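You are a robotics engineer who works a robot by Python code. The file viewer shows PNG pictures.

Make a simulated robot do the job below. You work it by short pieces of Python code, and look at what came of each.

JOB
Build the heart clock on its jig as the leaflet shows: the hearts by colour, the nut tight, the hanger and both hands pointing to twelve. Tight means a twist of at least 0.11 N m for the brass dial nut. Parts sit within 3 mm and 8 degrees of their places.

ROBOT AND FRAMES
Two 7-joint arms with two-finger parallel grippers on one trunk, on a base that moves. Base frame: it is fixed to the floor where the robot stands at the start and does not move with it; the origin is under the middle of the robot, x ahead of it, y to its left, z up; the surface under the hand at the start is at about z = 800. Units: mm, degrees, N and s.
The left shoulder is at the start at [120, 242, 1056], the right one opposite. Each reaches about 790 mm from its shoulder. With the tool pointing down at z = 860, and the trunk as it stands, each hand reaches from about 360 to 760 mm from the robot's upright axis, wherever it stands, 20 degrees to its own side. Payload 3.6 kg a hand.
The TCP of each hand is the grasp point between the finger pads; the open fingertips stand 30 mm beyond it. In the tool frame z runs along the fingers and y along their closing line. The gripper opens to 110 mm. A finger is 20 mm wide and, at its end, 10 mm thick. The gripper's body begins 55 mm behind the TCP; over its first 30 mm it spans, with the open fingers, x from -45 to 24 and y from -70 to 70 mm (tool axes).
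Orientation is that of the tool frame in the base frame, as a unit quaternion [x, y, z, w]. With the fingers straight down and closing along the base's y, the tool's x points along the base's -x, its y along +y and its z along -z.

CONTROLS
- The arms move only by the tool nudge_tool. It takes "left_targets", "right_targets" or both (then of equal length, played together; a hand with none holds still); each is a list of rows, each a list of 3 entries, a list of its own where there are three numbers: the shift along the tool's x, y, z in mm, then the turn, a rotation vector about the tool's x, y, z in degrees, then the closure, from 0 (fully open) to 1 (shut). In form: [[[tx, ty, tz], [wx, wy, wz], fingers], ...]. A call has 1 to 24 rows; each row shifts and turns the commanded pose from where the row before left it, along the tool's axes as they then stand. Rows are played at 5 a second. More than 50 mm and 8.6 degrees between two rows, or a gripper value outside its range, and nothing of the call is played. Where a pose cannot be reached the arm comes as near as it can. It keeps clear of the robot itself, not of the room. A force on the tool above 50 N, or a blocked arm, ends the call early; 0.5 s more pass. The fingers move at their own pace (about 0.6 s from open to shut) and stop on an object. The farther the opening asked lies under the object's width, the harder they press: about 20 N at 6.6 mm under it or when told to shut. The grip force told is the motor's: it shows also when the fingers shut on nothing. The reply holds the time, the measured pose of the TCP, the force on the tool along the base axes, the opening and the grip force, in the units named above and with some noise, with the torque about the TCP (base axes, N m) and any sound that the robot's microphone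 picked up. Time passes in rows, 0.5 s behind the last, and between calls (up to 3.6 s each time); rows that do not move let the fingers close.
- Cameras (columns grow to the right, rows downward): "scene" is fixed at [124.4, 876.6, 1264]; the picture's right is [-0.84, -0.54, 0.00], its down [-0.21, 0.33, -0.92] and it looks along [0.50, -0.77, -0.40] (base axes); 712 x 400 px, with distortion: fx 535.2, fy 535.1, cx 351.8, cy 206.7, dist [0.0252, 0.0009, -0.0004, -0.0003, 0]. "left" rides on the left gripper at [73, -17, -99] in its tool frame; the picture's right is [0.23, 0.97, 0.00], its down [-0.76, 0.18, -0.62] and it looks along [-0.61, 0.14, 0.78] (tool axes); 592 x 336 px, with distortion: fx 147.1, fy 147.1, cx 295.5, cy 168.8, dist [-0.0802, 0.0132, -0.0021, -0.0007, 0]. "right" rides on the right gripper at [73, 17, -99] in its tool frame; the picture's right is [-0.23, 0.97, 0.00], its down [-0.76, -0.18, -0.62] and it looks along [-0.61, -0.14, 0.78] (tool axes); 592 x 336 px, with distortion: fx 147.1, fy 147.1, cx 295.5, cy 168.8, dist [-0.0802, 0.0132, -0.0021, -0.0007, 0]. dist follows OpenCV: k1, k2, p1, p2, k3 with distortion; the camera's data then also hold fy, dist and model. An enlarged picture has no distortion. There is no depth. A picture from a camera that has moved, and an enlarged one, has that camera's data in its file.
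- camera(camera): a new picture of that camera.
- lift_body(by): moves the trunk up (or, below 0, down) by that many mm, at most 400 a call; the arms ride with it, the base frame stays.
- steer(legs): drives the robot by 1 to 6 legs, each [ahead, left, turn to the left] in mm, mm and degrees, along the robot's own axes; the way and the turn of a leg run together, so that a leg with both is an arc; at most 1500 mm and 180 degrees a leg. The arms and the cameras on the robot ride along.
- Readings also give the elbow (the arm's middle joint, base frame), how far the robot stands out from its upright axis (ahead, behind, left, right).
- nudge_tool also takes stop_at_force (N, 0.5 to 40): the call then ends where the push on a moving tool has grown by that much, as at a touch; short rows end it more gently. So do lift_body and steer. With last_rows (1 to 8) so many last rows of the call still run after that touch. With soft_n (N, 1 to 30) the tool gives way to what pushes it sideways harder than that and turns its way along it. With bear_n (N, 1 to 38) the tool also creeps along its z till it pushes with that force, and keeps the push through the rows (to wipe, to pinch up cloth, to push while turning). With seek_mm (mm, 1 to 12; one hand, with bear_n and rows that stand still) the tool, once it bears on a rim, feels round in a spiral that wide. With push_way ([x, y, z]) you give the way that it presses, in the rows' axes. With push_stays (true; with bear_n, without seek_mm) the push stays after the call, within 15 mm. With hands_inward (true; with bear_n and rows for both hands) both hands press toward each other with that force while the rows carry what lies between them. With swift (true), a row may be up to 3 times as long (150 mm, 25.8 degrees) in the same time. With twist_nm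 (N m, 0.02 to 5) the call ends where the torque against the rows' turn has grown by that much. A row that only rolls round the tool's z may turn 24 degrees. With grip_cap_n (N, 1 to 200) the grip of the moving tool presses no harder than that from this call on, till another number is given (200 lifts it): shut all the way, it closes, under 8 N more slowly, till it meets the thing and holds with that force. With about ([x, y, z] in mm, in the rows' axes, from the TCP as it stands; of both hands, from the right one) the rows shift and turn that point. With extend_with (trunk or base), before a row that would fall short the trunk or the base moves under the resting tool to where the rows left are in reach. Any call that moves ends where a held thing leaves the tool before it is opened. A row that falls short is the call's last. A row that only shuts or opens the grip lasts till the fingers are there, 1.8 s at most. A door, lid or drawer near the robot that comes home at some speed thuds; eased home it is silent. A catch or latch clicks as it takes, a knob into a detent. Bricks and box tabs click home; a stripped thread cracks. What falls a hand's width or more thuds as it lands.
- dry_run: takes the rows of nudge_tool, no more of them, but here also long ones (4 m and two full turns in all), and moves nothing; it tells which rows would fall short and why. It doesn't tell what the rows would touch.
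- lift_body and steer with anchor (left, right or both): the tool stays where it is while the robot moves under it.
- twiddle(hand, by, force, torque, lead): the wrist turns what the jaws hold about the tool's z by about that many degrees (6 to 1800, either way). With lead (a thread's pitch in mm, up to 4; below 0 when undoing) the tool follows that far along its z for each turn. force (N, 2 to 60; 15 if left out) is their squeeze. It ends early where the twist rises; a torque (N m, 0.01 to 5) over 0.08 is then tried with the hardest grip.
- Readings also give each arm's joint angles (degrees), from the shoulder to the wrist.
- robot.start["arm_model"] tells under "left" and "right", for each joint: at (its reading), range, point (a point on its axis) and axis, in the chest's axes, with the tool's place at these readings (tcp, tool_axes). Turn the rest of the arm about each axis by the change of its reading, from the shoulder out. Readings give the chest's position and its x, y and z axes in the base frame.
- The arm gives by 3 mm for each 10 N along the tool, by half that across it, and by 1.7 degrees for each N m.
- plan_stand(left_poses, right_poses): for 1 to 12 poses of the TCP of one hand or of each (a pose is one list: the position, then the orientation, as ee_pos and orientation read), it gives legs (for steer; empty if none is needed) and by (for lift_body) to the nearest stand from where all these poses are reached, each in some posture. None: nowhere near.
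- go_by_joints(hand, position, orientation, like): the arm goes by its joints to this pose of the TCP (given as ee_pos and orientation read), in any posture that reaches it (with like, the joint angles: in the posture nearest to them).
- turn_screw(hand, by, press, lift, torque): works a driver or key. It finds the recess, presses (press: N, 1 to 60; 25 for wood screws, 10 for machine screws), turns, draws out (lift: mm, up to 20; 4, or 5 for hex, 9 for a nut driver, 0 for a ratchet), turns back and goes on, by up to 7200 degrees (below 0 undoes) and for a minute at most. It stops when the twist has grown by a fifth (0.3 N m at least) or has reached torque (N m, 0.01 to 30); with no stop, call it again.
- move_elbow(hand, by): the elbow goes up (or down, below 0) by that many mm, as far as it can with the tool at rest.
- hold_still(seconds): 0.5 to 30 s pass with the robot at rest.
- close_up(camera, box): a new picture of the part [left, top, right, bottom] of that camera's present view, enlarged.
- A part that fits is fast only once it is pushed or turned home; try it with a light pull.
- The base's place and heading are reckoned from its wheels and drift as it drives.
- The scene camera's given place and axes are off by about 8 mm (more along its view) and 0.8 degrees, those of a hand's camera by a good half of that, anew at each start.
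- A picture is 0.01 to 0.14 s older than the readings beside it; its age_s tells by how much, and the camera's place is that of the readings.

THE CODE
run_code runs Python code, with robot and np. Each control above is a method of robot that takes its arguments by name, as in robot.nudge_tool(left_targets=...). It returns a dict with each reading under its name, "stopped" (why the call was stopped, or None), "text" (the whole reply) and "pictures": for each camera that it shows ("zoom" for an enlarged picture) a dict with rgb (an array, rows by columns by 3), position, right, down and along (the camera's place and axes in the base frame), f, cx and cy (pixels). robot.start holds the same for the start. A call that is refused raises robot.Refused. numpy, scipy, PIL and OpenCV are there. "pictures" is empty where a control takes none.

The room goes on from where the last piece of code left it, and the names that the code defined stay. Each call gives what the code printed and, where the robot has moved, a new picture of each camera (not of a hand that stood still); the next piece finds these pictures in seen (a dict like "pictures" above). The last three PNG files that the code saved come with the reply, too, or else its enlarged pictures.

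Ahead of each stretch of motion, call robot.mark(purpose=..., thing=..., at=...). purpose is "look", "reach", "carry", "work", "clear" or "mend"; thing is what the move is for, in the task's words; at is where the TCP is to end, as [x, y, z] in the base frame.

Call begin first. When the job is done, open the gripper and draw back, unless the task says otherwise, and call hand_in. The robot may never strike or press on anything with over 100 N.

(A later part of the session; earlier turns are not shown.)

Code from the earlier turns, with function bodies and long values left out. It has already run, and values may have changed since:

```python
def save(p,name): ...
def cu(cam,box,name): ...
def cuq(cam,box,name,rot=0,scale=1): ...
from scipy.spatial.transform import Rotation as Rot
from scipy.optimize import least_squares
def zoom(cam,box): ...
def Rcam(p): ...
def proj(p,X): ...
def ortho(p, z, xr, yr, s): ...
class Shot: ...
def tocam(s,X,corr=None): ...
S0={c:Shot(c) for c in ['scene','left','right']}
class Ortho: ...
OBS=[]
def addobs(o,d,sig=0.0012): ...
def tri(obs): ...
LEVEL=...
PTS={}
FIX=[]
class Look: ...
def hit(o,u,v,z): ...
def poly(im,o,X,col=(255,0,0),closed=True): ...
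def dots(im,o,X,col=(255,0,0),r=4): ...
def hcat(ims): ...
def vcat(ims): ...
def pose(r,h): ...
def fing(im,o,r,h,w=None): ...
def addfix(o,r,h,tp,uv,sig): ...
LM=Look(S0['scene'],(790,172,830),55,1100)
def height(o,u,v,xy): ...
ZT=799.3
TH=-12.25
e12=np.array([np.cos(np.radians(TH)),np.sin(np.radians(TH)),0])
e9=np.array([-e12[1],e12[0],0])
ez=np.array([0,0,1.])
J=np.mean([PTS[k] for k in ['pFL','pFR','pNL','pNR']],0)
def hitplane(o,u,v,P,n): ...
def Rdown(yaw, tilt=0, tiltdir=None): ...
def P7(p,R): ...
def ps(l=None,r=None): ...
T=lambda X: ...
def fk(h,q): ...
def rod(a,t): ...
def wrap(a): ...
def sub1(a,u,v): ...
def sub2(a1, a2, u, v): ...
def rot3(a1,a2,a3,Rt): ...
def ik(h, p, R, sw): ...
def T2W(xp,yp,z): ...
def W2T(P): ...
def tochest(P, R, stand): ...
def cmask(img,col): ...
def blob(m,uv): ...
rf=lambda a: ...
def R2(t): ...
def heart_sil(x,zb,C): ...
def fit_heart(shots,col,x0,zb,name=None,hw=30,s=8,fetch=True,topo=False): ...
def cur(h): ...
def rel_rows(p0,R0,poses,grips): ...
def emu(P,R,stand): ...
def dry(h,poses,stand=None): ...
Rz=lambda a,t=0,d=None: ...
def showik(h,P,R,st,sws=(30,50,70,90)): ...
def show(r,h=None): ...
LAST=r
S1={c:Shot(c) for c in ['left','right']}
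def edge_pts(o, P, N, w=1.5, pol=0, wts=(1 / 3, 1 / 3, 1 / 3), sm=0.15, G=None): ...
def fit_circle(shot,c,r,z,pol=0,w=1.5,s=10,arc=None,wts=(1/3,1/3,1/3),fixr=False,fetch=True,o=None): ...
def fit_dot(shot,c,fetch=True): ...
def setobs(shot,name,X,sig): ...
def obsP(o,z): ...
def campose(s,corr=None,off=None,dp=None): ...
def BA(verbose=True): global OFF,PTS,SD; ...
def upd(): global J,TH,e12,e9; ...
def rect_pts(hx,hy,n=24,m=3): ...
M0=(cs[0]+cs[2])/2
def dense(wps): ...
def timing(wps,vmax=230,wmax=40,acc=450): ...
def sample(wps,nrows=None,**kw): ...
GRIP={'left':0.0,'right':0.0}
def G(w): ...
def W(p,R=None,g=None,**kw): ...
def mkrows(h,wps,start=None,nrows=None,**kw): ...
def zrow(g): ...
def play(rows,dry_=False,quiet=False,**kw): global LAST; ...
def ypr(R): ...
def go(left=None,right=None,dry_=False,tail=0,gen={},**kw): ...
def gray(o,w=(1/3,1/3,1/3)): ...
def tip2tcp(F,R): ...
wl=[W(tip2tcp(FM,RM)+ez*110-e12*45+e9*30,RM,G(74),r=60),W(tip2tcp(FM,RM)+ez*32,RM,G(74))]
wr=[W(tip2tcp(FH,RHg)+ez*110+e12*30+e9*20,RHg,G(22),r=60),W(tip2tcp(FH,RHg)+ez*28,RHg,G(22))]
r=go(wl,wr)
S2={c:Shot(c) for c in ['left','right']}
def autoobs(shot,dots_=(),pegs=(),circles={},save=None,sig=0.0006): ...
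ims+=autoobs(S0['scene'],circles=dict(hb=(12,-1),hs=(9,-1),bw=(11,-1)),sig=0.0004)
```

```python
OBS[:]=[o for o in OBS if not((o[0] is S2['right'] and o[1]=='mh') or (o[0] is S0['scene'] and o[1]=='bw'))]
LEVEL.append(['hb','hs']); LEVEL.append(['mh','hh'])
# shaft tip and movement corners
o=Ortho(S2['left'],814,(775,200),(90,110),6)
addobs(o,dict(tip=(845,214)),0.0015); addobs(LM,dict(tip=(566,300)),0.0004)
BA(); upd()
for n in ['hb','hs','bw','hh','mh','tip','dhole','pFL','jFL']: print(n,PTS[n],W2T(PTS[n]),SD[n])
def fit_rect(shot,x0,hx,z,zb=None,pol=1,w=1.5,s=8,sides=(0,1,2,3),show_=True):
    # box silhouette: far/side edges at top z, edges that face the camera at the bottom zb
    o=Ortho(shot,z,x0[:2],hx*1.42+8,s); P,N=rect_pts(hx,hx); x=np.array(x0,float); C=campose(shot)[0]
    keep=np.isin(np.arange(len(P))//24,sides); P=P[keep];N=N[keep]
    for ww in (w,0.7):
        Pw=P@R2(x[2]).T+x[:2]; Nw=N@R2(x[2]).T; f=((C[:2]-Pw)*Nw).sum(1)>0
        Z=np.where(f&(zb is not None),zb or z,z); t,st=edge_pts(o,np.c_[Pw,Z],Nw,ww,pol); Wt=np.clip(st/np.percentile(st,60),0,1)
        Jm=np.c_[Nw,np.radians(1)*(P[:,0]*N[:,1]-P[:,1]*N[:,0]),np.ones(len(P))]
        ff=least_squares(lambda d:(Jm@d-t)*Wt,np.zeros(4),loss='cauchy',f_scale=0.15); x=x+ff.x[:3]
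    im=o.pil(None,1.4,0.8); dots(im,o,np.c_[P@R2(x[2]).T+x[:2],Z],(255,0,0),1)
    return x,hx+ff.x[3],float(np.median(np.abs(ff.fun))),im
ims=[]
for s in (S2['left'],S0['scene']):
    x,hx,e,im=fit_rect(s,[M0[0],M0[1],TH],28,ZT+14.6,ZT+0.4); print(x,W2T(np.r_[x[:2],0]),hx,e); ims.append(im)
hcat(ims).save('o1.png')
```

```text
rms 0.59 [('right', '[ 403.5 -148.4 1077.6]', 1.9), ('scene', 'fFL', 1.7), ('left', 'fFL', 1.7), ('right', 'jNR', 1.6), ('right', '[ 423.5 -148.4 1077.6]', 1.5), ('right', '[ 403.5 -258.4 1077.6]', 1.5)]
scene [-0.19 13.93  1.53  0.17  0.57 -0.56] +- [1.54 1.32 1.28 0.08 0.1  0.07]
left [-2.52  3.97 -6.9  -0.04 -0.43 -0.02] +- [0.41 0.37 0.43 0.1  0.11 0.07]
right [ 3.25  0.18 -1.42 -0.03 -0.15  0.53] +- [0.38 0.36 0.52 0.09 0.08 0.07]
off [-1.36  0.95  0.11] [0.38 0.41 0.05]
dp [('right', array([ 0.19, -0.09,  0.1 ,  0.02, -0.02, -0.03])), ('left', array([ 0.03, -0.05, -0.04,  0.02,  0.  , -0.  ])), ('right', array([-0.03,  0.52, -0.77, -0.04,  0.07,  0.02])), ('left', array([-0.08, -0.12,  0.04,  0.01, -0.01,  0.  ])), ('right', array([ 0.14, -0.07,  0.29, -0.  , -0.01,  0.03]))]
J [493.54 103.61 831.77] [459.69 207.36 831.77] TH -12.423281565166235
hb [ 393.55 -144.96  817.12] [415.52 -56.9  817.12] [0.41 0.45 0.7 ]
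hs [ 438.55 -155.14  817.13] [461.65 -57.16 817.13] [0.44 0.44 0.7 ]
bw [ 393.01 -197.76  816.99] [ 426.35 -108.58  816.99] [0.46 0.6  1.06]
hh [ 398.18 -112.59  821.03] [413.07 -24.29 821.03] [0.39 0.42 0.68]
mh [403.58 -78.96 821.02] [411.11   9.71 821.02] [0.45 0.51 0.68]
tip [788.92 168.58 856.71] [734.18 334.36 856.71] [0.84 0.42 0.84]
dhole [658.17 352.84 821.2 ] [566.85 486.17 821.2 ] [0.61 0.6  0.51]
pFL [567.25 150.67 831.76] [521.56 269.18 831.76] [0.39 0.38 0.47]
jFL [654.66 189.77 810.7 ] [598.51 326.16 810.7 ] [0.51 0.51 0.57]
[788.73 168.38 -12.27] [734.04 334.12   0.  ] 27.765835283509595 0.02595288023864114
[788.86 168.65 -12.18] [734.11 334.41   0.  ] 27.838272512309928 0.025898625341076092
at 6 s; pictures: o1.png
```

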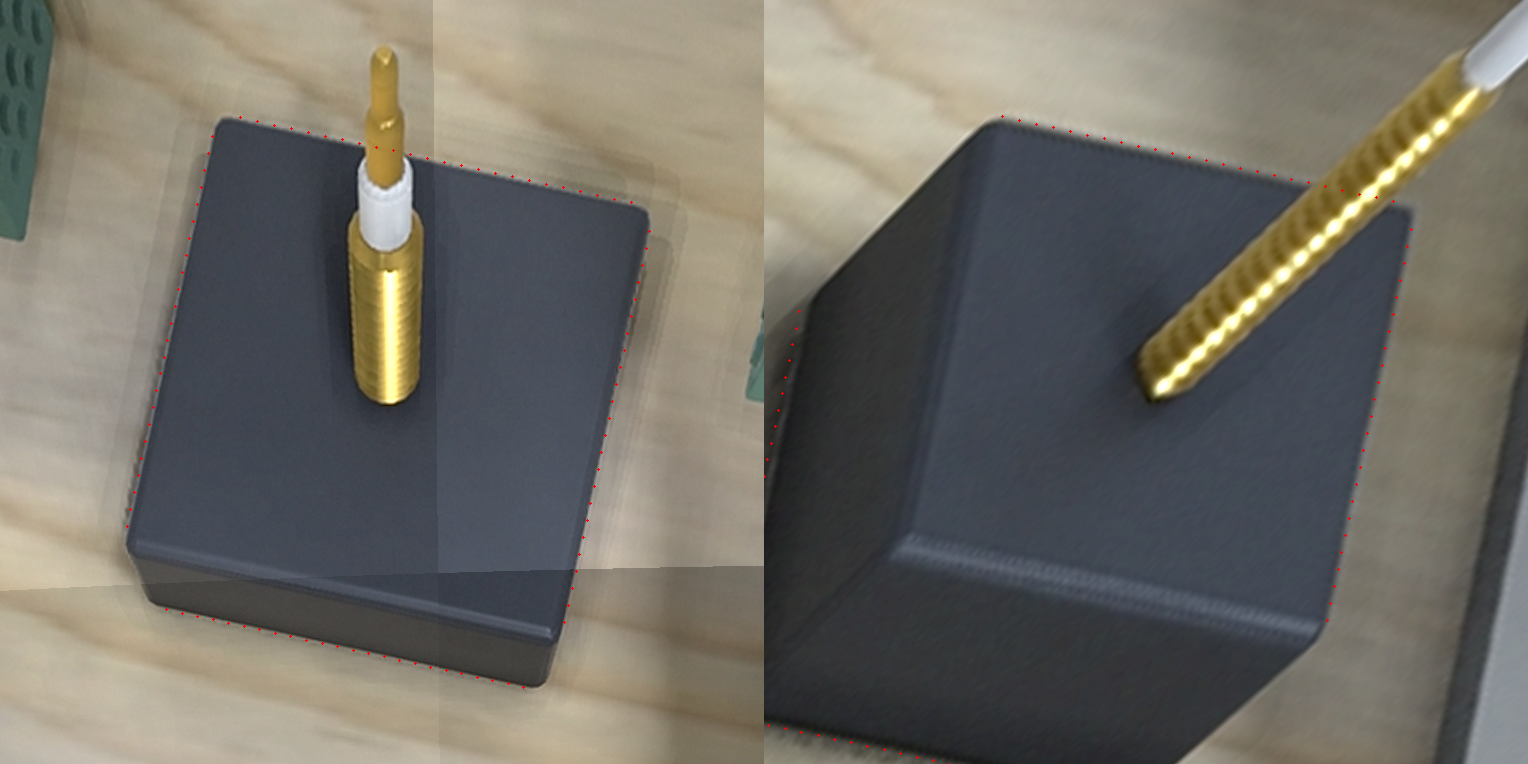

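```python
ZT=800.1
MLOG={'left':[],'right':[]}
def mlog(h,rr,pc):
    p,R=pose(rr,h); MLOG[h].append((R.T@(np.array(pc['position'])-p),Rcam(pc)@R,np.array(pc['position']),p))
for h in ['left','right']: mlog(h,robot.start,robot.start['pictures'][h]); mlog(h,LAST,S2[h].p)
FM=T2W(733.7,334.3,ZT+9.5); RM=Rz(0.15,10)
FH=PTS['hb']+e12*28; FH[2]=814.5; RHg=Rz(-0.2,-10)
wl=[W(tip2tcp(FM,RM)+ez*14,RM,r=10),W(tip2tcp(FM,RM),RM,v=60)]
wr=[W(tip2tcp(FH,RHg)+ez*14,RHg,r=10),W(tip2tcp(FH,RHg),RHg,v=40)]
robot.mark(purpose='reach',thing='clock movement (left hand) and hanger (right hand)',at=wl[-1]['p'].tolist())
r=go(wl,wr)
print(W2T(wl[-1]['p']),W2T(wr[-1]['p']))
S3={c:Shot(c) for c in ['left','right']}
for h in S3: mlog(h,LAST,S3[h].p); print(h,MLOG[h][-1][0])
L=Look(S3['right'],FH,35,900,up=e12); im=L.pil(1.2); fing(im,L,LAST,'right'); 
L2=Look(S3['left'],FM,55,900,up=e12); im2=L2.pil(1.4,0.8); fing(im2,L2,LAST,'left'); hcat([im2,im]).save('o1.png')
```

```text
[4 rows] t=6.9 stopped=None {"left joints allow a turn about the tool's z of": [260.0, -90.0], "right joints allow a turn about the tool's z of": [340.0, 0.0]}
   left T [728.04 338.45 837.1 ] ypr [ 0.11 10.08 -0.3 ] F [-0.6, 0.6, -0.7] M [0.01, 0.0, -0.02] w 74.4 gf 0.1 q [106, 10, -95, 67, 111, -95, 86]
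   right T [448.89 -56.14 844.7 ] ypr [ -0.14 -10.05   0.05] F [-0.7, 0.5, -0.8] M [-0.01, 0.0, -0.02] w 21.6 gf 0.1 q [116, 84, -106, 132, -122, 111, -167]
[728.49 334.29 839.14] [448.73 -56.92 844.04]
left [ 73.2  -18.52 -99.65]
right [ 72.51  16.4  -98.85]
at 7 s; pictures: scene, right, left, o1.png
```

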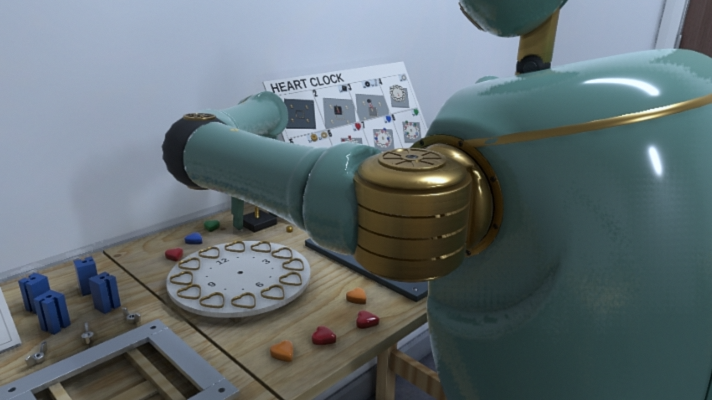

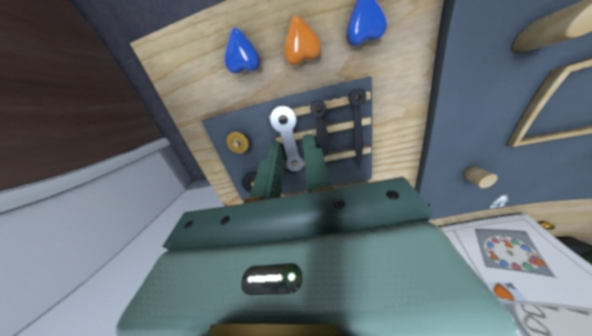

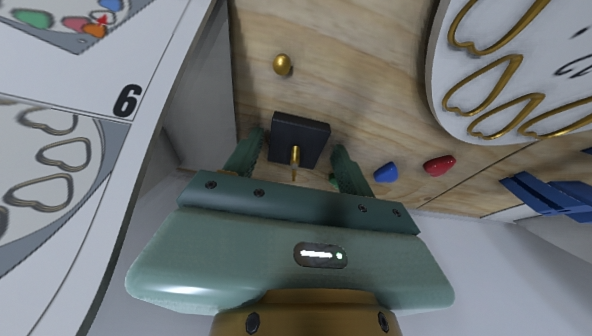

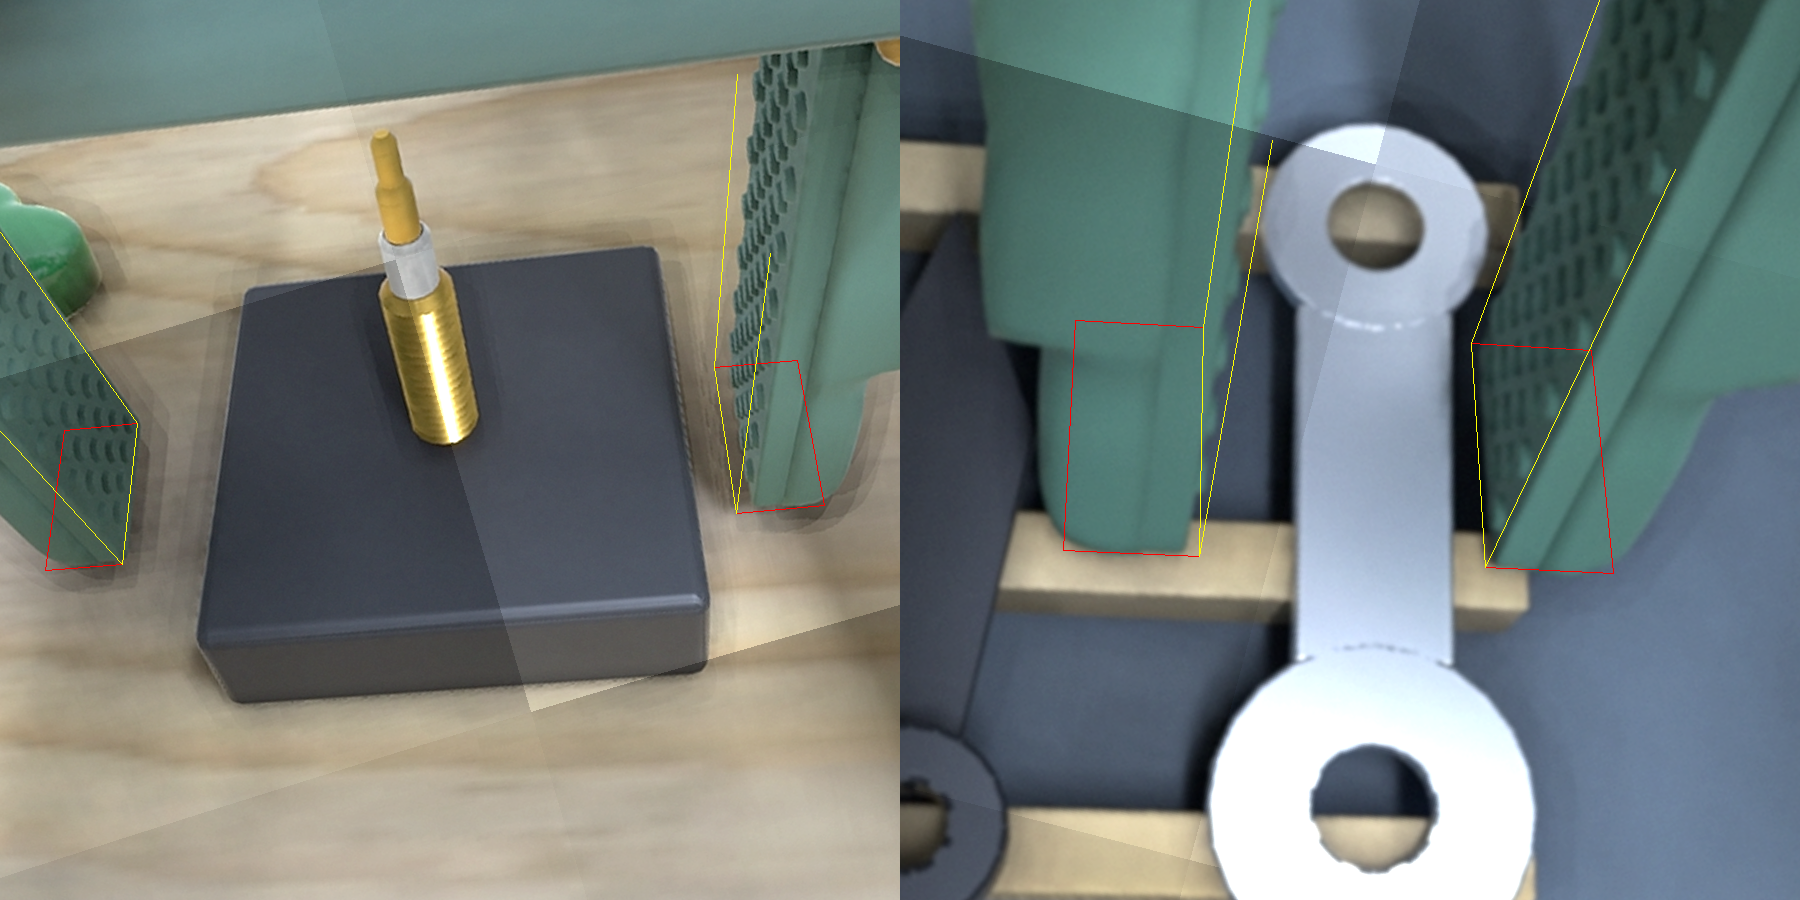

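```python
def mount(h):
    m=np.array([x[0]*np.array([1,1 if k=='right' else -1,1]) for k in MLOG for x in MLOG[k]]).mean(0)*np.array([1,1 if h=='right' else -1,1])
    Rm=Rot.from_matrix([x[1] for x in MLOG[h]]).mean().as_matrix(); return m,Rm
def campose_tool(shot):
    m,Rm=mount(shot.cam); R=shot.R.T@Rm; return shot.pos-R@m,R
for h in S3: p,R=campose_tool(S3[h]); print(h,W2T(p),ypr(R),mount(h)[0])
def step(h,dW,dyaw=0,g=None):
    p,R=cur(h); return [(R.T@np.array(dW,float)).tolist(),(R.T@ez*dyaw).tolist(),GRIP[h] if g is None else float(g)]
dl=tip2tcp(FM,RM)-campose_tool(S3['left'])[0]; dr=tip2tcp(FH,RHg)-campose_tool(S3['right'])[0]; print(W2T(dl),W2T(dr))
robot.mark(purpose='reach',thing='clock movement (left hand) and hanger (right hand)',at=tip2tcp(FM,RM).tolist())
r=play({'left':[step('left',dl,0,G(66)),zrow(1),zrow(1)],'right':[step('right',dr,0,G(18)),zrow(1),zrow(1)]})
S4={c:Shot(c) for c in ['left','right']}
for h in S4: mlog(h,LAST,S4[h].p); p,R=campose_tool(S4[h]); print(h,MLOG[h][-1][0],W2T(p),ypr(R))
L=Look(S4['right'],FH,35,900,up=e12); im=L.pil(1.2); fing(im,L,LAST,'right'); 
L2=Look(S4['left'],FM,55,900,up=e12); im2=L2.pil(1.4,0.8); fing(im2,L2,LAST,'left'); hcat([im2,im]).save('o1.png')
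```

```text
left [727.52 337.16 837.76] [ 0.09 10.15 -0.21] [ 72.68 -17.12 -99.03]
right [449.01 -57.02 844.51] [ -0.27 -10.03   0.03] [ 72.68  17.12 -99.03]
[ 0.97 -2.87  1.39] [-0.28  0.11 -0.47]
[3 rows] t=8.0 stopped=None {"left joints allow a turn about the tool's z of": [260.0, -90.0], "right joints allow a turn about the tool's z of": [340.0, 0.0]}
   left T [730.83 335.07 839.4 ] ypr [ 0.23  9.83 -0.22] F [-0.3, 1.0, -0.7] M [0.02, 0.0, -0.01] w 55.2 gf 20.0 q [106, 9, -95, 66, 112, -96, 86]
   right T [448.98 -56.53 845.  ] ypr [ -0.13 -10.06   0.16] F [1.0, -0.3, 1.3] M [0.02, 0.03, -0.02] w 11.1 gf 19.6 q [116, 84, -106, 132, -122, 112, -167]
left [ 74.05 -16.53 -99.23] [729.87 335.46 839.59] [ 0.1   9.96 -0.16]
right [ 72.43  16.53 -98.92] [449.24 -57.19 844.79] [ -0.23 -10.1    0.09]
at 8 s; pictures: scene, right, left, o1.png
```

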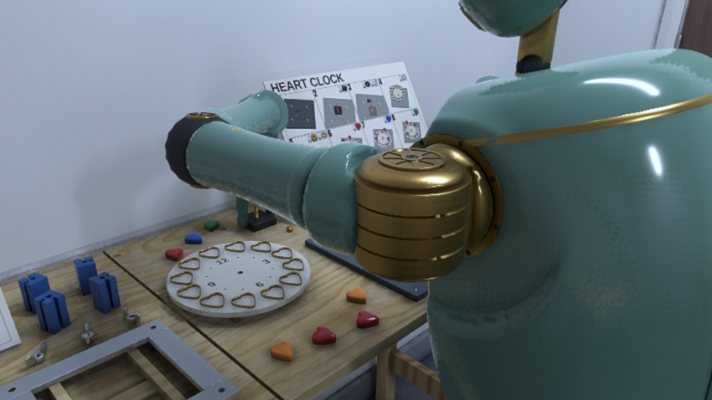

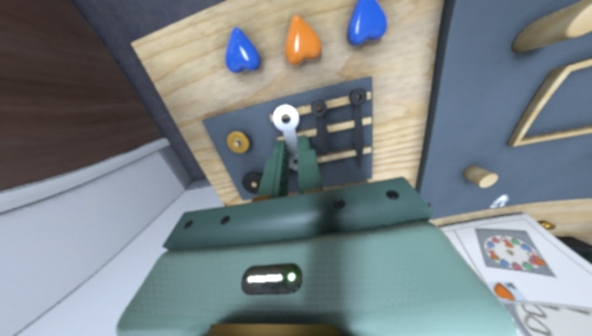

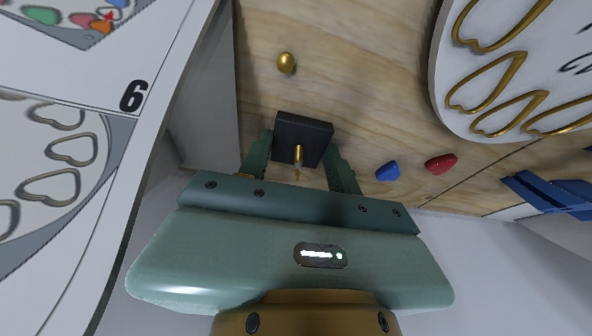

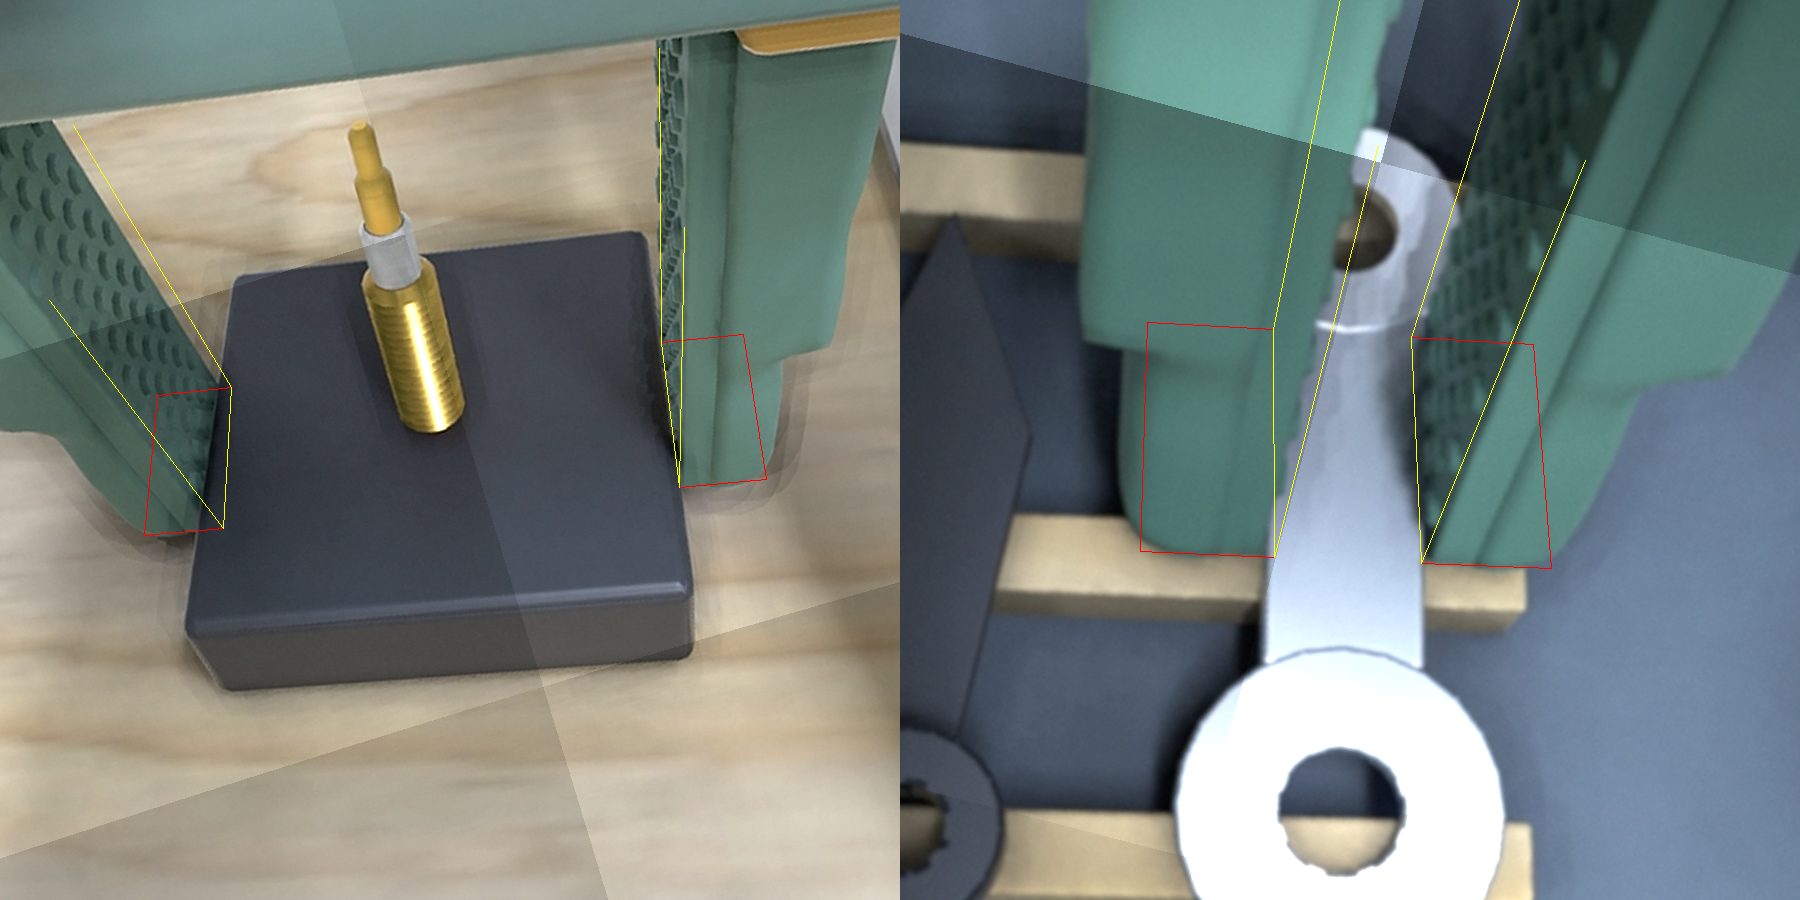

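```python
for S in (S2,S3,S4):
    s=S['right']; print('--',s.pos,s.dp if hasattr(s,'dp') else None)
    for n,(rad,pol) in dict(hh=(7,1),bw=(11,-1),pNR=(9,-1),hb=(12,-1)).items():
        X,r_,e,im=fit_circle(s,PTS[n],rad,PTS[n][2],pol=pol,s=8,w=3); print(n,W2T(X-PTS[n]),round(r_,2),round(e,2))
for S in (S2,S3,S4):
    s=S['left']; x,hx,e,im=fit_rect(s,[788.5,168.5,TH],28,ZT+14.6,ZT+0.4,w=3); print(W2T(np.r_[x[:2],0]),x[2]-TH,hx,e)
    for n in ['d1','d11']:
        X,r_,c_=fit_dot(s,PTS[n]); print(n,W2T(X-PTS[n]),r_)
```

```text
-- [ 375.7 -124.4  981.1] [ 0.14 -0.07  0.29 -0.   -0.01  0.03]
hh [-0.04  0.03  0.  ] 7.04 0.02
bw [ 0.06 -0.07  0.  ] 11.01 0.02
pNR [-0.1   0.18  0.  ] 8.88 0.05
hb [-0.01 -0.04  0.  ] 11.85 0.04
-- [ 377.  -123.7  954.7] None
hh [ 0.1  -1.31  0.  ] 7.01 0.03
bw [-0.07 -1.3   0.  ] 10.99 0.02
pNR [ 0.38 -2.23  0.  ] 8.67 0.0
hb [ 0.01 -1.33  0.  ] 11.81 0.03
-- [ 377.1 -124.2  955.1] None
hh [ 0.02 -1.09  0.  ] 7.02 0.03
bw [-0.17 -1.16  0.  ] 11.0 0.02
pNR [ 0.44 -1.83  0.  ] 8.72 0.0
hb [-0.28  1.    0.  ] 11.81 0.04
[733.54 334.01   0.  ] 0.15053315256172795 27.61088818587943 0.03236832434445462
d1 [0.01 0.04 0.  ] 1.560754568609135
d11 [-0.04 -0.05  0.  ] 1.533608940130077
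[733.37 333.92   0.  ] 0.06324534906396195 27.433995425582587 0.022374112642796887
d1 [-2.63  0.51  0.  ] 3.677765582183071
code24:23: RuntimeWarning: Mean of empty slice.
  return o.P(xx.mean(),yy.mean()),np.sqrt(m.sum()/np.pi)/12,bg/(g.min()+1)
numpy/_core/_methods.py:144: RuntimeWarning: invalid value encountered in scalar divide
  ret = ret.dtype.type(ret / rcount)
d11 [nan nan  0.] 0.0
[735.47 335.45   0.  ] 0.09612378510139763 27.635937611004604 0.036097698073683904
d1 [-1.98  0.52  0.  ] 4.20863622506573
d11 [nan nan  0.] 0.0
at 8 s; pictures: 258_zoom.png, 259_zoom.png, 260_zoom.png
```

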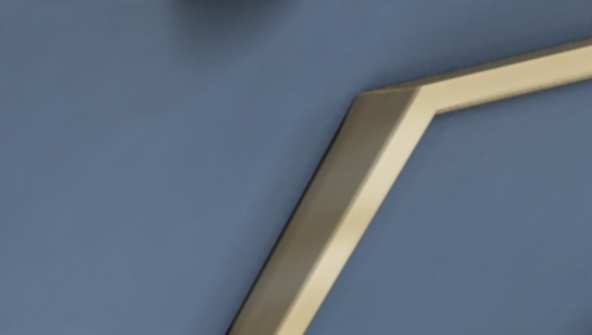

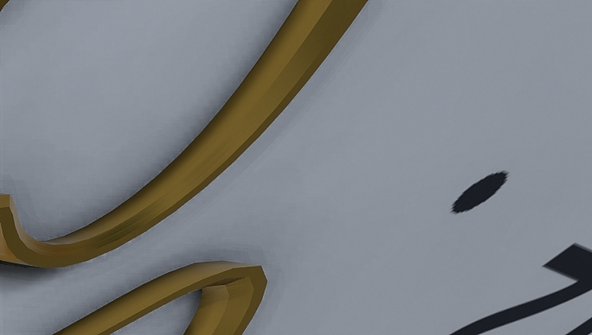

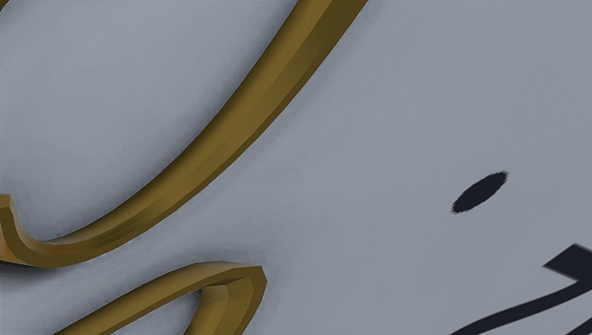

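```python
import inspect
HELD={}
def hold(h,shot,P,yaw):
    p,R=campose_tool(shot); HELD[h]=(R.T@(np.array(P)-p),R.T@rod(ez,np.radians(yaw))); print('held',h,HELD[h][0])
def tool_for(h,P,yaw):
    pt,Rt=HELD[h]; R=rod(ez,np.radians(yaw))@Rt.T; return np.array(P)-R@pt,R
def part_of(h,shot):
    p,R=campose_tool(shot); Q=R@HELD[h][1]; return p+R@HELD[h][0],np.degrees(np.arctan2(Q[1,0],Q[0,0])),Q
x,hx,e,im=fit_rect(S4['left'],[790.8,169.5,TH],27.7,ZT+14.6,ZT+0.4,w=2); print(x,hx,e)
hold('left',S4['left'],[x[0],x[1],ZT],x[2])
X,r_,e,im2=fit_circle(S4['right'],PTS['hb']+e9,12,817.1,pol=-1,s=8,w=2); print(X,r_)
hold('right',S4['right'],X,TH+ypr(campose_tool(S4['right'])[1])[0])
hcat([im,im2]).save('o1.png')
# commanded-pose tracking
CMD={h:campose_tool(S4[h]) for h in S4}
def mkrows(h,wps,start=None,nrows=None,**kw):
    p,R=start or CMD[h]; ws=[dict(p=p,R=R,g=GRIP[h])]
    for w in wps:
        w=dict(w)
        if w['R'] is None: w['R']=ws[-1]['R']
        if w['g'] is None: w['g']=ws[-1]['g']
        ws.append(w)
    kw.setdefault('acc',350)
    poses,g=sample(ws,nrows,**kw); return rel_rows(p,R,poses,g),poses
_play=play
def play(rows,dry_=False,quiet=False,**kw):
    r=_play(rows,dry_,quiet,**kw)
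    if not dry_:
        for h,v in rows.items():
            if r['stopped'] or any(k in kw for k in ('bear_n','soft_n','about')): CMD[h]=cur(h); continue
            p,R=CMD[h]
            for t,w,g in v: p=p+R@np.array(t); R=R@Rot.from_rotvec(w,degrees=True).as_matrix()
            CMD[h]=(p,R)
    return r
def snap(*hs):
    S={}
    for h in hs:
        S[h]=Shot(h)
        if h!='scene':
            mlog(h,LAST,S[h].p); p,R=campose_tool(S[h])
            print('snap',h,'T',W2T(p),ypr(R),'minus cmd',W2T(p-CMD[h][0]),Rot.from_matrix(R@CMD[h][1].T).as_rotvec(degrees=True),'age',S[h].p['age_s'])
    return S
ZJ=810.7
pM,RM2=tool_for('left',[J[0],J[1],ZJ+6.4+8],TH)
p0=CMD['left'][0]
wl=[W(p0+ez*55-e12*8,r=35),W(T2W(590,322,p0[2]+62),RM2,r=70),W(pM+ez*38,RM2,r=30),W(pM,RM2,v=110)]
pr,Rr=CMD['right']
wr=[W(pr+ez*55,r=35),W(T2W(505,20,915),Rr)]
go(wl,wr,dry_=True,tail=2)
```

```text
[790.41 169.38 -12.33] 27.63093021765908 0.03328085864559151
held left [ 1.26  0.15 39.88]
[ 393.49 -143.92  817.1 ] 11.818204280321796
held right [28.61  1.1  33.23]
14 rows: every row is in reach
at 8 s; pictures: scene, o1.png
```

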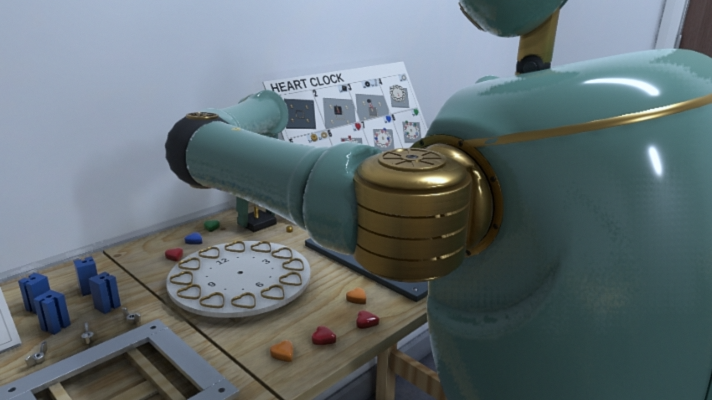

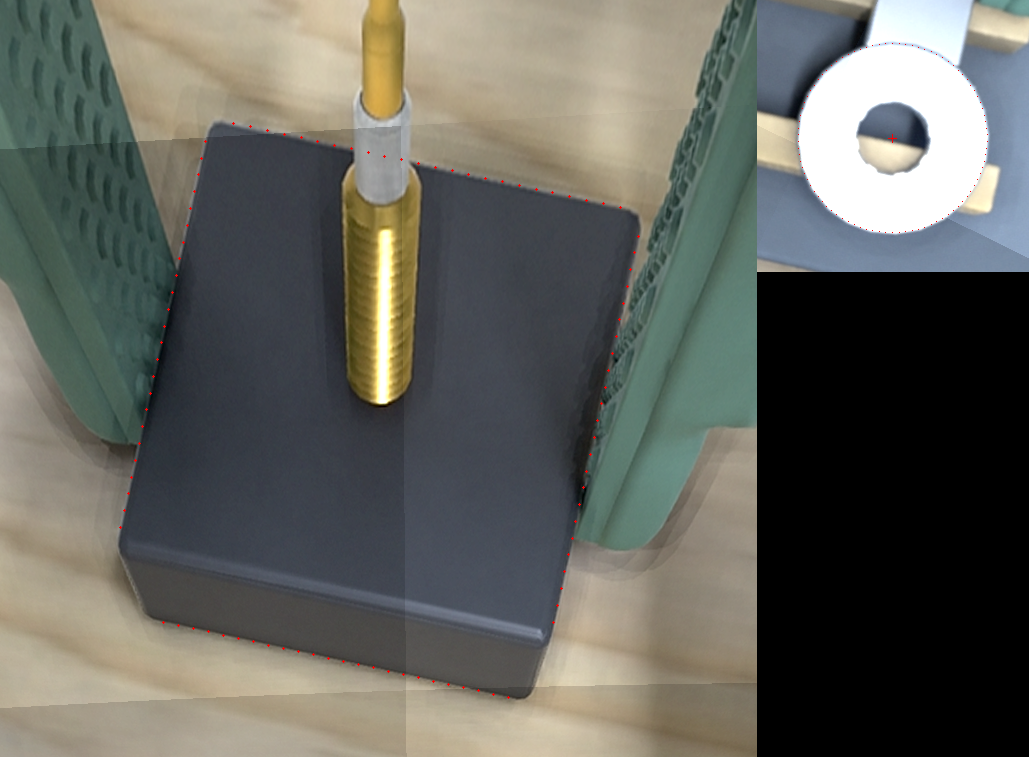

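```python
robot.mark(purpose='carry',thing='clock movement',at=pM.tolist())
r=go(wl,wr,tail=2)
S5=snap('left','right')
Ortho(S5['left'],817.1,J[:2],(85,95),6).pil(20,1.3,0.85).save('o1.png')
Look(S5['right'],J-ez*5,80,1100,asp=0.8).pil(1.2).save('o2.png')
```

```text
[14 rows] t=10.9 stopped=None {"left joints allow a turn about the tool's z of": [350.0, -60.0], "right joints allow a turn about the tool's z of": [360.0, -10.0]}
   left T [452.99 205.05 864.7 ] ypr [ 0.23  9.83 -0.22] F [0.5, -0.3, 0.2] M [0.0, -0.01, 0.05] w 55.2 gf 19.9 q [122, -6, -101, 110, 118, -92, 142]
   right T [503.09  20.41 913.9 ] ypr [ -0.14 -10.05   0.05] F [0.1, 0.0, -0.3] M [0.02, 0.01, -0.03] w 11.1 gf 20.3 q [124, 64, -101, 124, -111, 116, -158]
snap left T [454.12 205.94 863.86] [ 0.17  9.81 -0.16] minus cmd [ 0.08 -1.38 -0.74] [0.04 0.15 0.17] age 0.104
snap right T [504.36  20.8  914.34] [-0.14 -9.96  0.07] minus cmd [-0.64  0.8  -0.66] [-0.05 -0.14  0.09] age 0.137
at 11 s; pictures: scene, right, left, o1.png, o2.png
```

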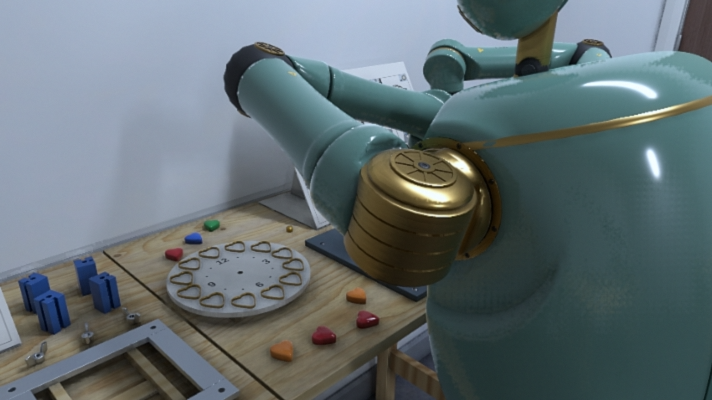

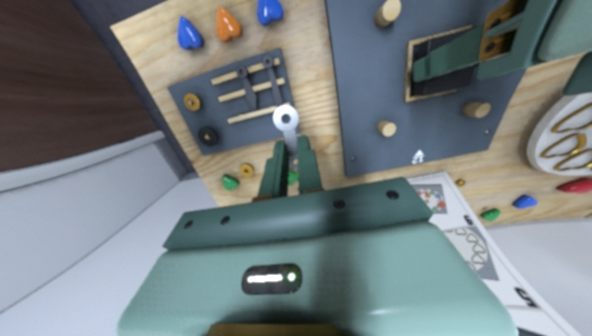

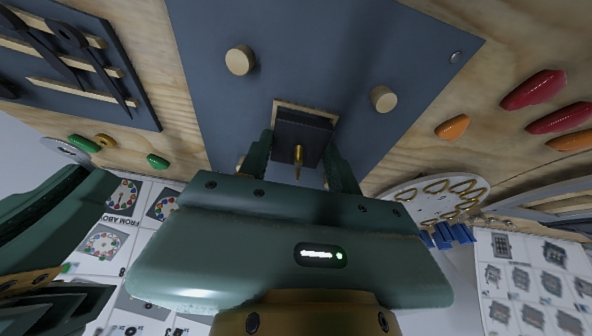

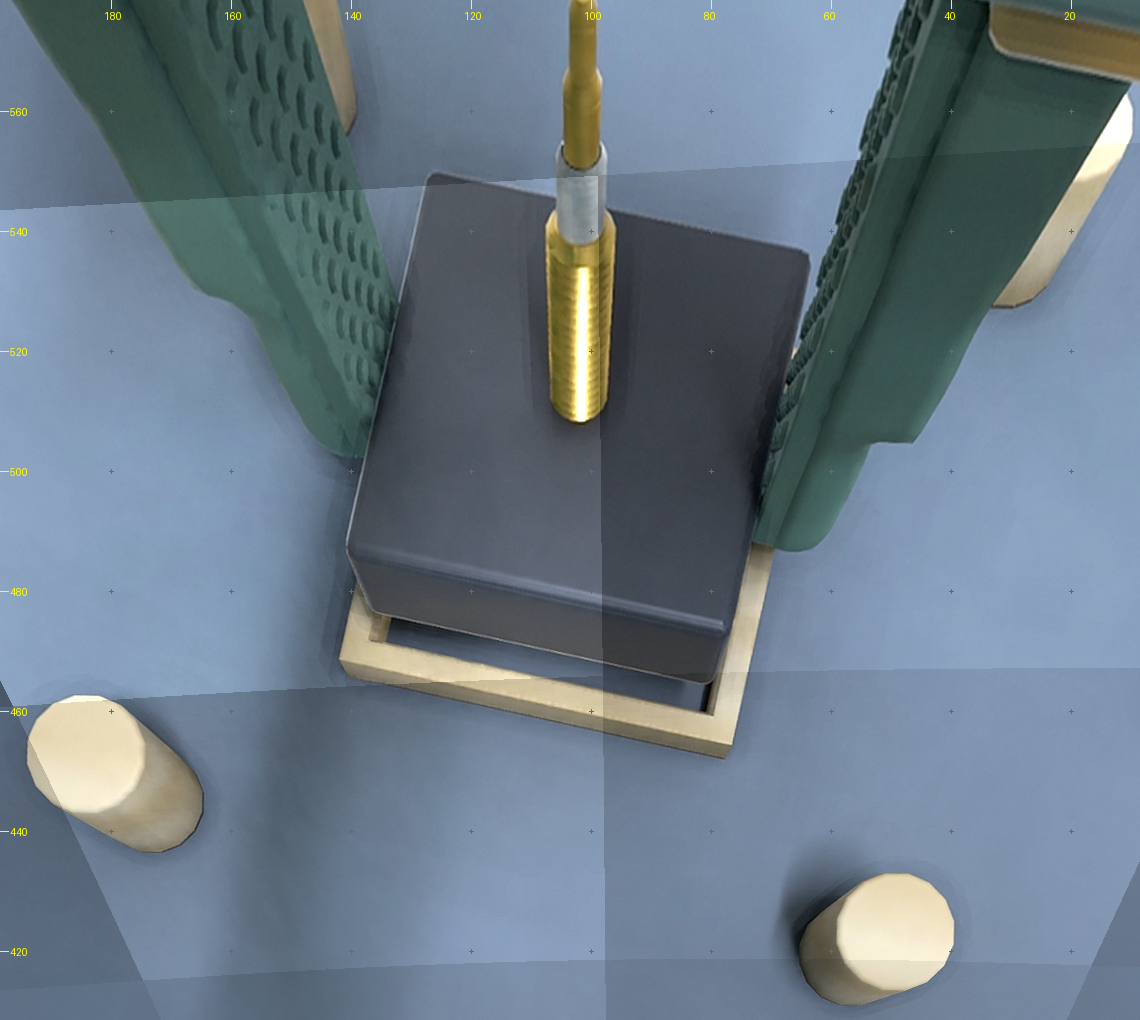

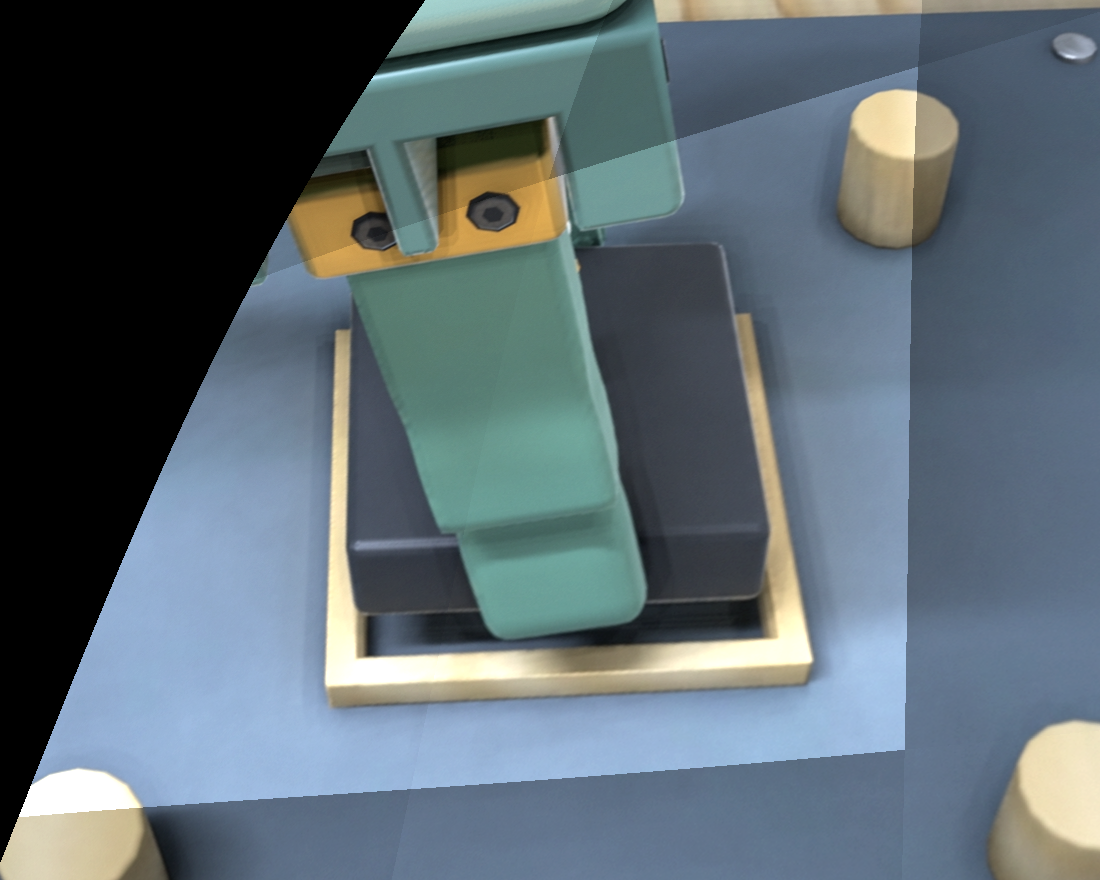

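```python
FIXT=[(S0['left'],S0['left'],(-10,55,30)),(S0['left'],S0['left'],(10,55,30)),(S0['left'],S0['left'],(-10,-55,30)),(S0['left'],S0['left'],(10,-55,30)),
      (S0['right'],S0['right'],(-10,54.9,30)),(S0['right'],S0['right'],(10,54.9,30)),(S0['right'],S0['right'],(-10,-54.9,30)),(S0['right'],S0['right'],(10,-54.9,30)),
      (S0['scene'],S0['left'],(-10,65,30)),(S0['scene'],S0['left'],(-10,-55,30)),(S0['scene'],S0['left'],(10,-55,30))]
def refix():
    for i,(s,hs,tp) in enumerate(FIXT):
        p,R=campose_tool(hs); FIX[i]=(s,p+R@np.array(tp,float),FIX[i][2],FIX[i][3])
refix(); print(mount('left')[0])
ims=autoobs(S5['left'],pegs=['pNL','pNR'])+autoobs(S5['right'],pegs=['pNR','pFR','pFL'],circles=dict(bw=(11,-1)))
ims+=autoobs(S4['right'],circles=dict(bw=(11,-1),hh=(7,1)),pegs=['pFR'])+autoobs(S3['right'],circles=dict(bw=(11,-1),hh=(7,1),hb=(12,-1),hs=(9,-1)))
ims+=autoobs(S3['left'],dots_=[])
OBS[:]=[o for o in OBS if not(o[0] is S2['right'] or (o[0] is S2['left'] and o[1]!='tip'))]
BA(); upd()
for n in ['hb','hs','bw','hh','mh','tip','dhole','pFL','jFL','fNL']: print(n,W2T(PTS[n]),SD[n])
hcat(ims).save('o1.png')
```

```text
[ 72.58 -16.9  -98.98]
pNL [ 0.51 -1.43  0.  ] 8.8 0.04
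pNR [ 0.56 -1.41  0.  ] 8.73 0.04
pNR [ 0.46 -0.72  0.  ] 8.8 0.04
pFR [ 0.55 -0.84  0.  ] 8.81 0.04
pFL [ 0.57 -0.85  0.  ] 8.82 0.06
bw [ 0.31 -0.87  0.  ] 11.07 0.03
pFR [0.37 0.19 0.  ] 9.64 0.04
bw [-0.41 -1.09  0.  ] 11.0 0.02
hh [-0.21 -1.07  0.  ] 7.02 0.03
bw [-0.35 -1.25  0.  ] 10.99 0.02
hh [-0.19 -1.3   0.  ] 7.0 0.02
hb [-0.28 -1.3   0.  ] 11.81 0.03
hs [-0.38 -1.37  0.  ] 9.03 0.03
rms 0.6 [('right', '[ 404.21 -149.23 1076.91]', 1.9), ('right', '[ 404.39 -259.03 1076.94]', 1.9), ('scene', 'fFL', 1.8), ('right', '[ 424.21 -149.2  1076.91]', 1.7), ('left', 'fFL', 1.6), ('right', 'jNR', 1.6)]
scene [ 2.14 15.48  0.3   0.2   0.43 -0.63] +- [1.53 1.33 1.24 0.08 0.09 0.07]
left [-2.52  2.94 -6.63 -0.11 -0.42 -0.18] +- [0.39 0.36 0.42 0.1  0.11 0.06]
right [ 2.51  0.61 -0.61 -0.02 -0.09  0.38] +- [0.35 0.35 0.49 0.09 0.08 0.07]
off [-1.18 -0.08  0.08] [0.36 0.38 0.05]
dp [('left', array([-0.02, -0.09, -0.01,  0.01, -0.  , -0.  ])), ('left', array([ 0.08, -0.1 , -0.05,  0.01,  0.  ,  0.01])), ('right', array([-0.07, -0.24,  0.1 ,  0.02, -0.02, -0.  ])), ('right', array([ 0.11,  0.13,  0.12, -0.01,  0.01,  0.  ])), ('right', array([ 0.28,  0.06,  0.05, -0.01,  0.03,  0.  ]))]
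J [493.78 102.14 830.53] [460.71 204.93 830.53] TH -12.29284159377648
hb [416.29 -59.84 815.96] [0.36 0.38 0.66]
hs [462.52 -60.15 815.96] [0.4  0.39 0.65]
bw [ 427.07 -111.71  815.94] [0.39 0.51 0.8 ]
hh [413.88 -27.09 819.88] [0.33 0.34 0.65]
mh [411.96   6.96 819.88] [0.41 0.46 0.65]
tip [734.73 332.67 855.78] [0.79 0.44 0.8 ]
dhole [568.12 484.18 819.7 ] [0.65 0.57 0.51]
pFL [522.68 266.83 830.52] [0.39 0.35 0.44]
jFL [599.78 323.86 809.43] [0.54 0.49 0.54]
fNL [427.37 238.23 815.77] [0.43 0.42 0.51]
at 11 s; pictures: none, as the robot has not moved
```

```python
def imgres(o,P,N,w,pol=0,**kw):
    # offsets measured along N (horizontal) at the points' own heights; returns measured rays (C,dirs) and weights
    t,st=edge_pts(o,P,N,w,pol,**kw); Q=P+t[:,None]*np.c_[N,np.zeros(len(N))]; C=campose(o.shot)[0]
    return C,Q-C,np.clip(st/(np.percentile(st,50)+1e-9),0,1)
def mvfit(orthos,model,x0,ws=(2.0,0.7),pol=0,prior=None,**kw):
    x=np.array(x0,float)
    for w in ws:
        data=[]
        for o in orthos:
            P,N,*pl=model(x,o); data.append(imgres(o,P,N,w,pl[0] if pl else pol,**kw))
        def res(x):
            r=[]
            for o,(C,D,Wt) in zip(orthos,data):
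                P,N,*_=model(x,o); Q=C+D*((P[:,2]-C[2])/D[:,2])[:,None]; r.append(((Q-P)[:,:2]*N).sum(1)*Wt)
            if prior is not None: r.append(prior(x))
            return np.concatenate(r)
        f=least_squares(res,x,loss='cauchy',f_scale=0.15); x=f.x
    ims=[]
    for o in orthos:
        im=o.pil(None,1.3,0.85); dots(im,o,model(x,o)[0],(255,0,0),1); ims.append(im)
    return x,float(np.median(np.abs(f.fun))),ims
def movmodel(x,o):
    P,N=rect_pts(x[4],x[4]); side=np.arange(len(P))//24; C=campose(o.shot)[0]
    Pw=P@R2(x[3]).T+x[:2]; Nw=N@R2(x[3]).T
    if o.shot.cam=='left': keep=(side==0)|(side==2)|(np.abs(P[:,0])>17)&(P[:,0]<0); bot=side==2
    else: keep=((side==3)&(np.abs(P[:,0])>16))|((side==0)&(P[:,1]>-20))|((side==2)&(P[:,1]<5))|((side==1)&(P[:,0]>10)); bot=side==3
    return np.c_[Pw,np.where(bot,x[2]+0.4,x[2]+x[5])][keep],Nw[keep]
P_,yaw_,Q=part_of('left',S5['left']); print(W2T(P_),yaw_)
os_=[Ortho(S5[h],P_[2]+7,P_[:2],52,8) for h in ('left','right')]
x,e,ims=mvfit(os_,movmodel,[P_[0],P_[1],P_[2]-0.5,yaw_,27.8,14.6]); print(W2T(x[:3]),x[3]-TH,x[4:],e)
hcat(ims).save('o1.png')
def frmodel(x,o):
    out=[]
    for hx,pl in ((x[4],1),(x[5],-1)):
        P,N=rect_pts(hx,hx); side=np.arange(len(P))//24
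        keep=(side==2) if o.shot.cam=='left' else (side==3)
        if hx>30: keep=keep|((o.shot.cam=='right')&((side==0)|(side==2)))|((o.shot.cam=='left')&(side%2==1)&(P[:,0]<-15))
        out.append((np.c_[P@R2(x[3]).T+x[:2],np.full(len(P),x[2])][keep],(N@R2(x[3]).T)[keep]))
    return np.concatenate([a for a,b in out]),np.concatenate([b for a,b in out])
xf,e,ims=mvfit(os_,frmodel,[J[0],J[1],815.8,TH,28.5,33.5],ws=(1.2,0.6)); print(W2T(xf[:3]),xf[3]-TH,xf[4:],e)
hcat(ims).save('o2.png')
```

```text
[460.03 205.   824.26] -12.256856953300634
Traceback (most recent call last):
  File "code38", line 31, in <module>
    x,e,ims=mvfit(os_,movmodel,[P_[0],P_[1],P_[2]-0.5,yaw_,27.8,14.6]); print(W2T(x[:3]),x[3]-TH,x[4:],e)
            ~~~~~^^^^^^^^^^^^^^^^^^^^^^^^^^^^^^^^^^^^^^^^^^^^^^^^^^^^^
  File "code38", line 18, in mvfit
    f=least_squares(res,x,loss='cauchy',f_scale=0.15); x=f.x
  File "code38", line 15, in res
    P,N,*_=model(x,o); Q=C+D*((P[:,2]-C[2])/D[:,2])[:,None]; r.append(((Q-P)[:,:2]*N).sum(1)*Wt)
                              ~~~~~~~~~~~~~^~~~~~~
ValueError: operands could not be broadcast together with shapes (58,) (56,)
at 11 s; pictures: none, as the robot has not moved
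```

```python
def movmodel(x,o):
    P,N=rect_pts(x[4],x[4]); P0,_=rect_pts(28,28); side=np.arange(len(P))//24
    Pw=P@R2(x[3]).T+x[:2]; Nw=N@R2(x[3]).T
    if o.shot.cam=='left': keep=(side==0)|(side==2)|(P0[:,0]<-15); bot=side==2
    else: keep=((side==3)&(np.abs(P0[:,0])>16))|((side==0)&(P0[:,1]>-20))|((side==2)&(P0[:,1]<5))|((side==1)&(P0[:,0]>10)); bot=side==3
    return np.c_[Pw,np.where(bot,x[2]+0.4,x[2]+x[5])][keep],Nw[keep]
x,e,ims=mvfit(os_,movmodel,[P_[0],P_[1],P_[2]-0.5,yaw_,27.8,14.6]); print(W2T(x[:3]),x[3]-TH,x[4:],e)
hcat(ims).save('o1.png')
def frmodel(x,o):
    out=[]
    for k in (4,5):
        P,N=rect_pts(x[k],x[k]); P0,_=rect_pts(30,30); side=np.arange(len(P))//24
        keep=(side==2) if o.shot.cam=='left' else (side==3)
        if k==5: keep=keep|((o.shot.cam=='right')&((side==0)|(side==2)))|((o.shot.cam=='left')&(side%2==1)&(P0[:,0]<-15))
        out.append((np.c_[P@R2(x[3]).T+x[:2],np.full(len(P),x[2])][keep],(N@R2(x[3]).T)[keep]))
    return np.concatenate([a for a,b in out]),np.concatenate([b for a,b in out])
xf,e,ims=mvfit(os_,frmodel,[J[0],J[1],815.8,TH,28.5,33.5],ws=(1.2,0.6)); print(W2T(xf[:3]),xf[3]-TH,xf[4:],e)
hcat(ims).save('o2.png')
```

```text
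[459.54 204.85 823.67] 0.09406251860096226 [27.66 14.42] 0.04887092417701394
[460.79 205.02 816.06] 0.0019508971002277775 [29.27 33.54] 0.044610471774506236
at 11 s; pictures: o1.png, o2.png
```

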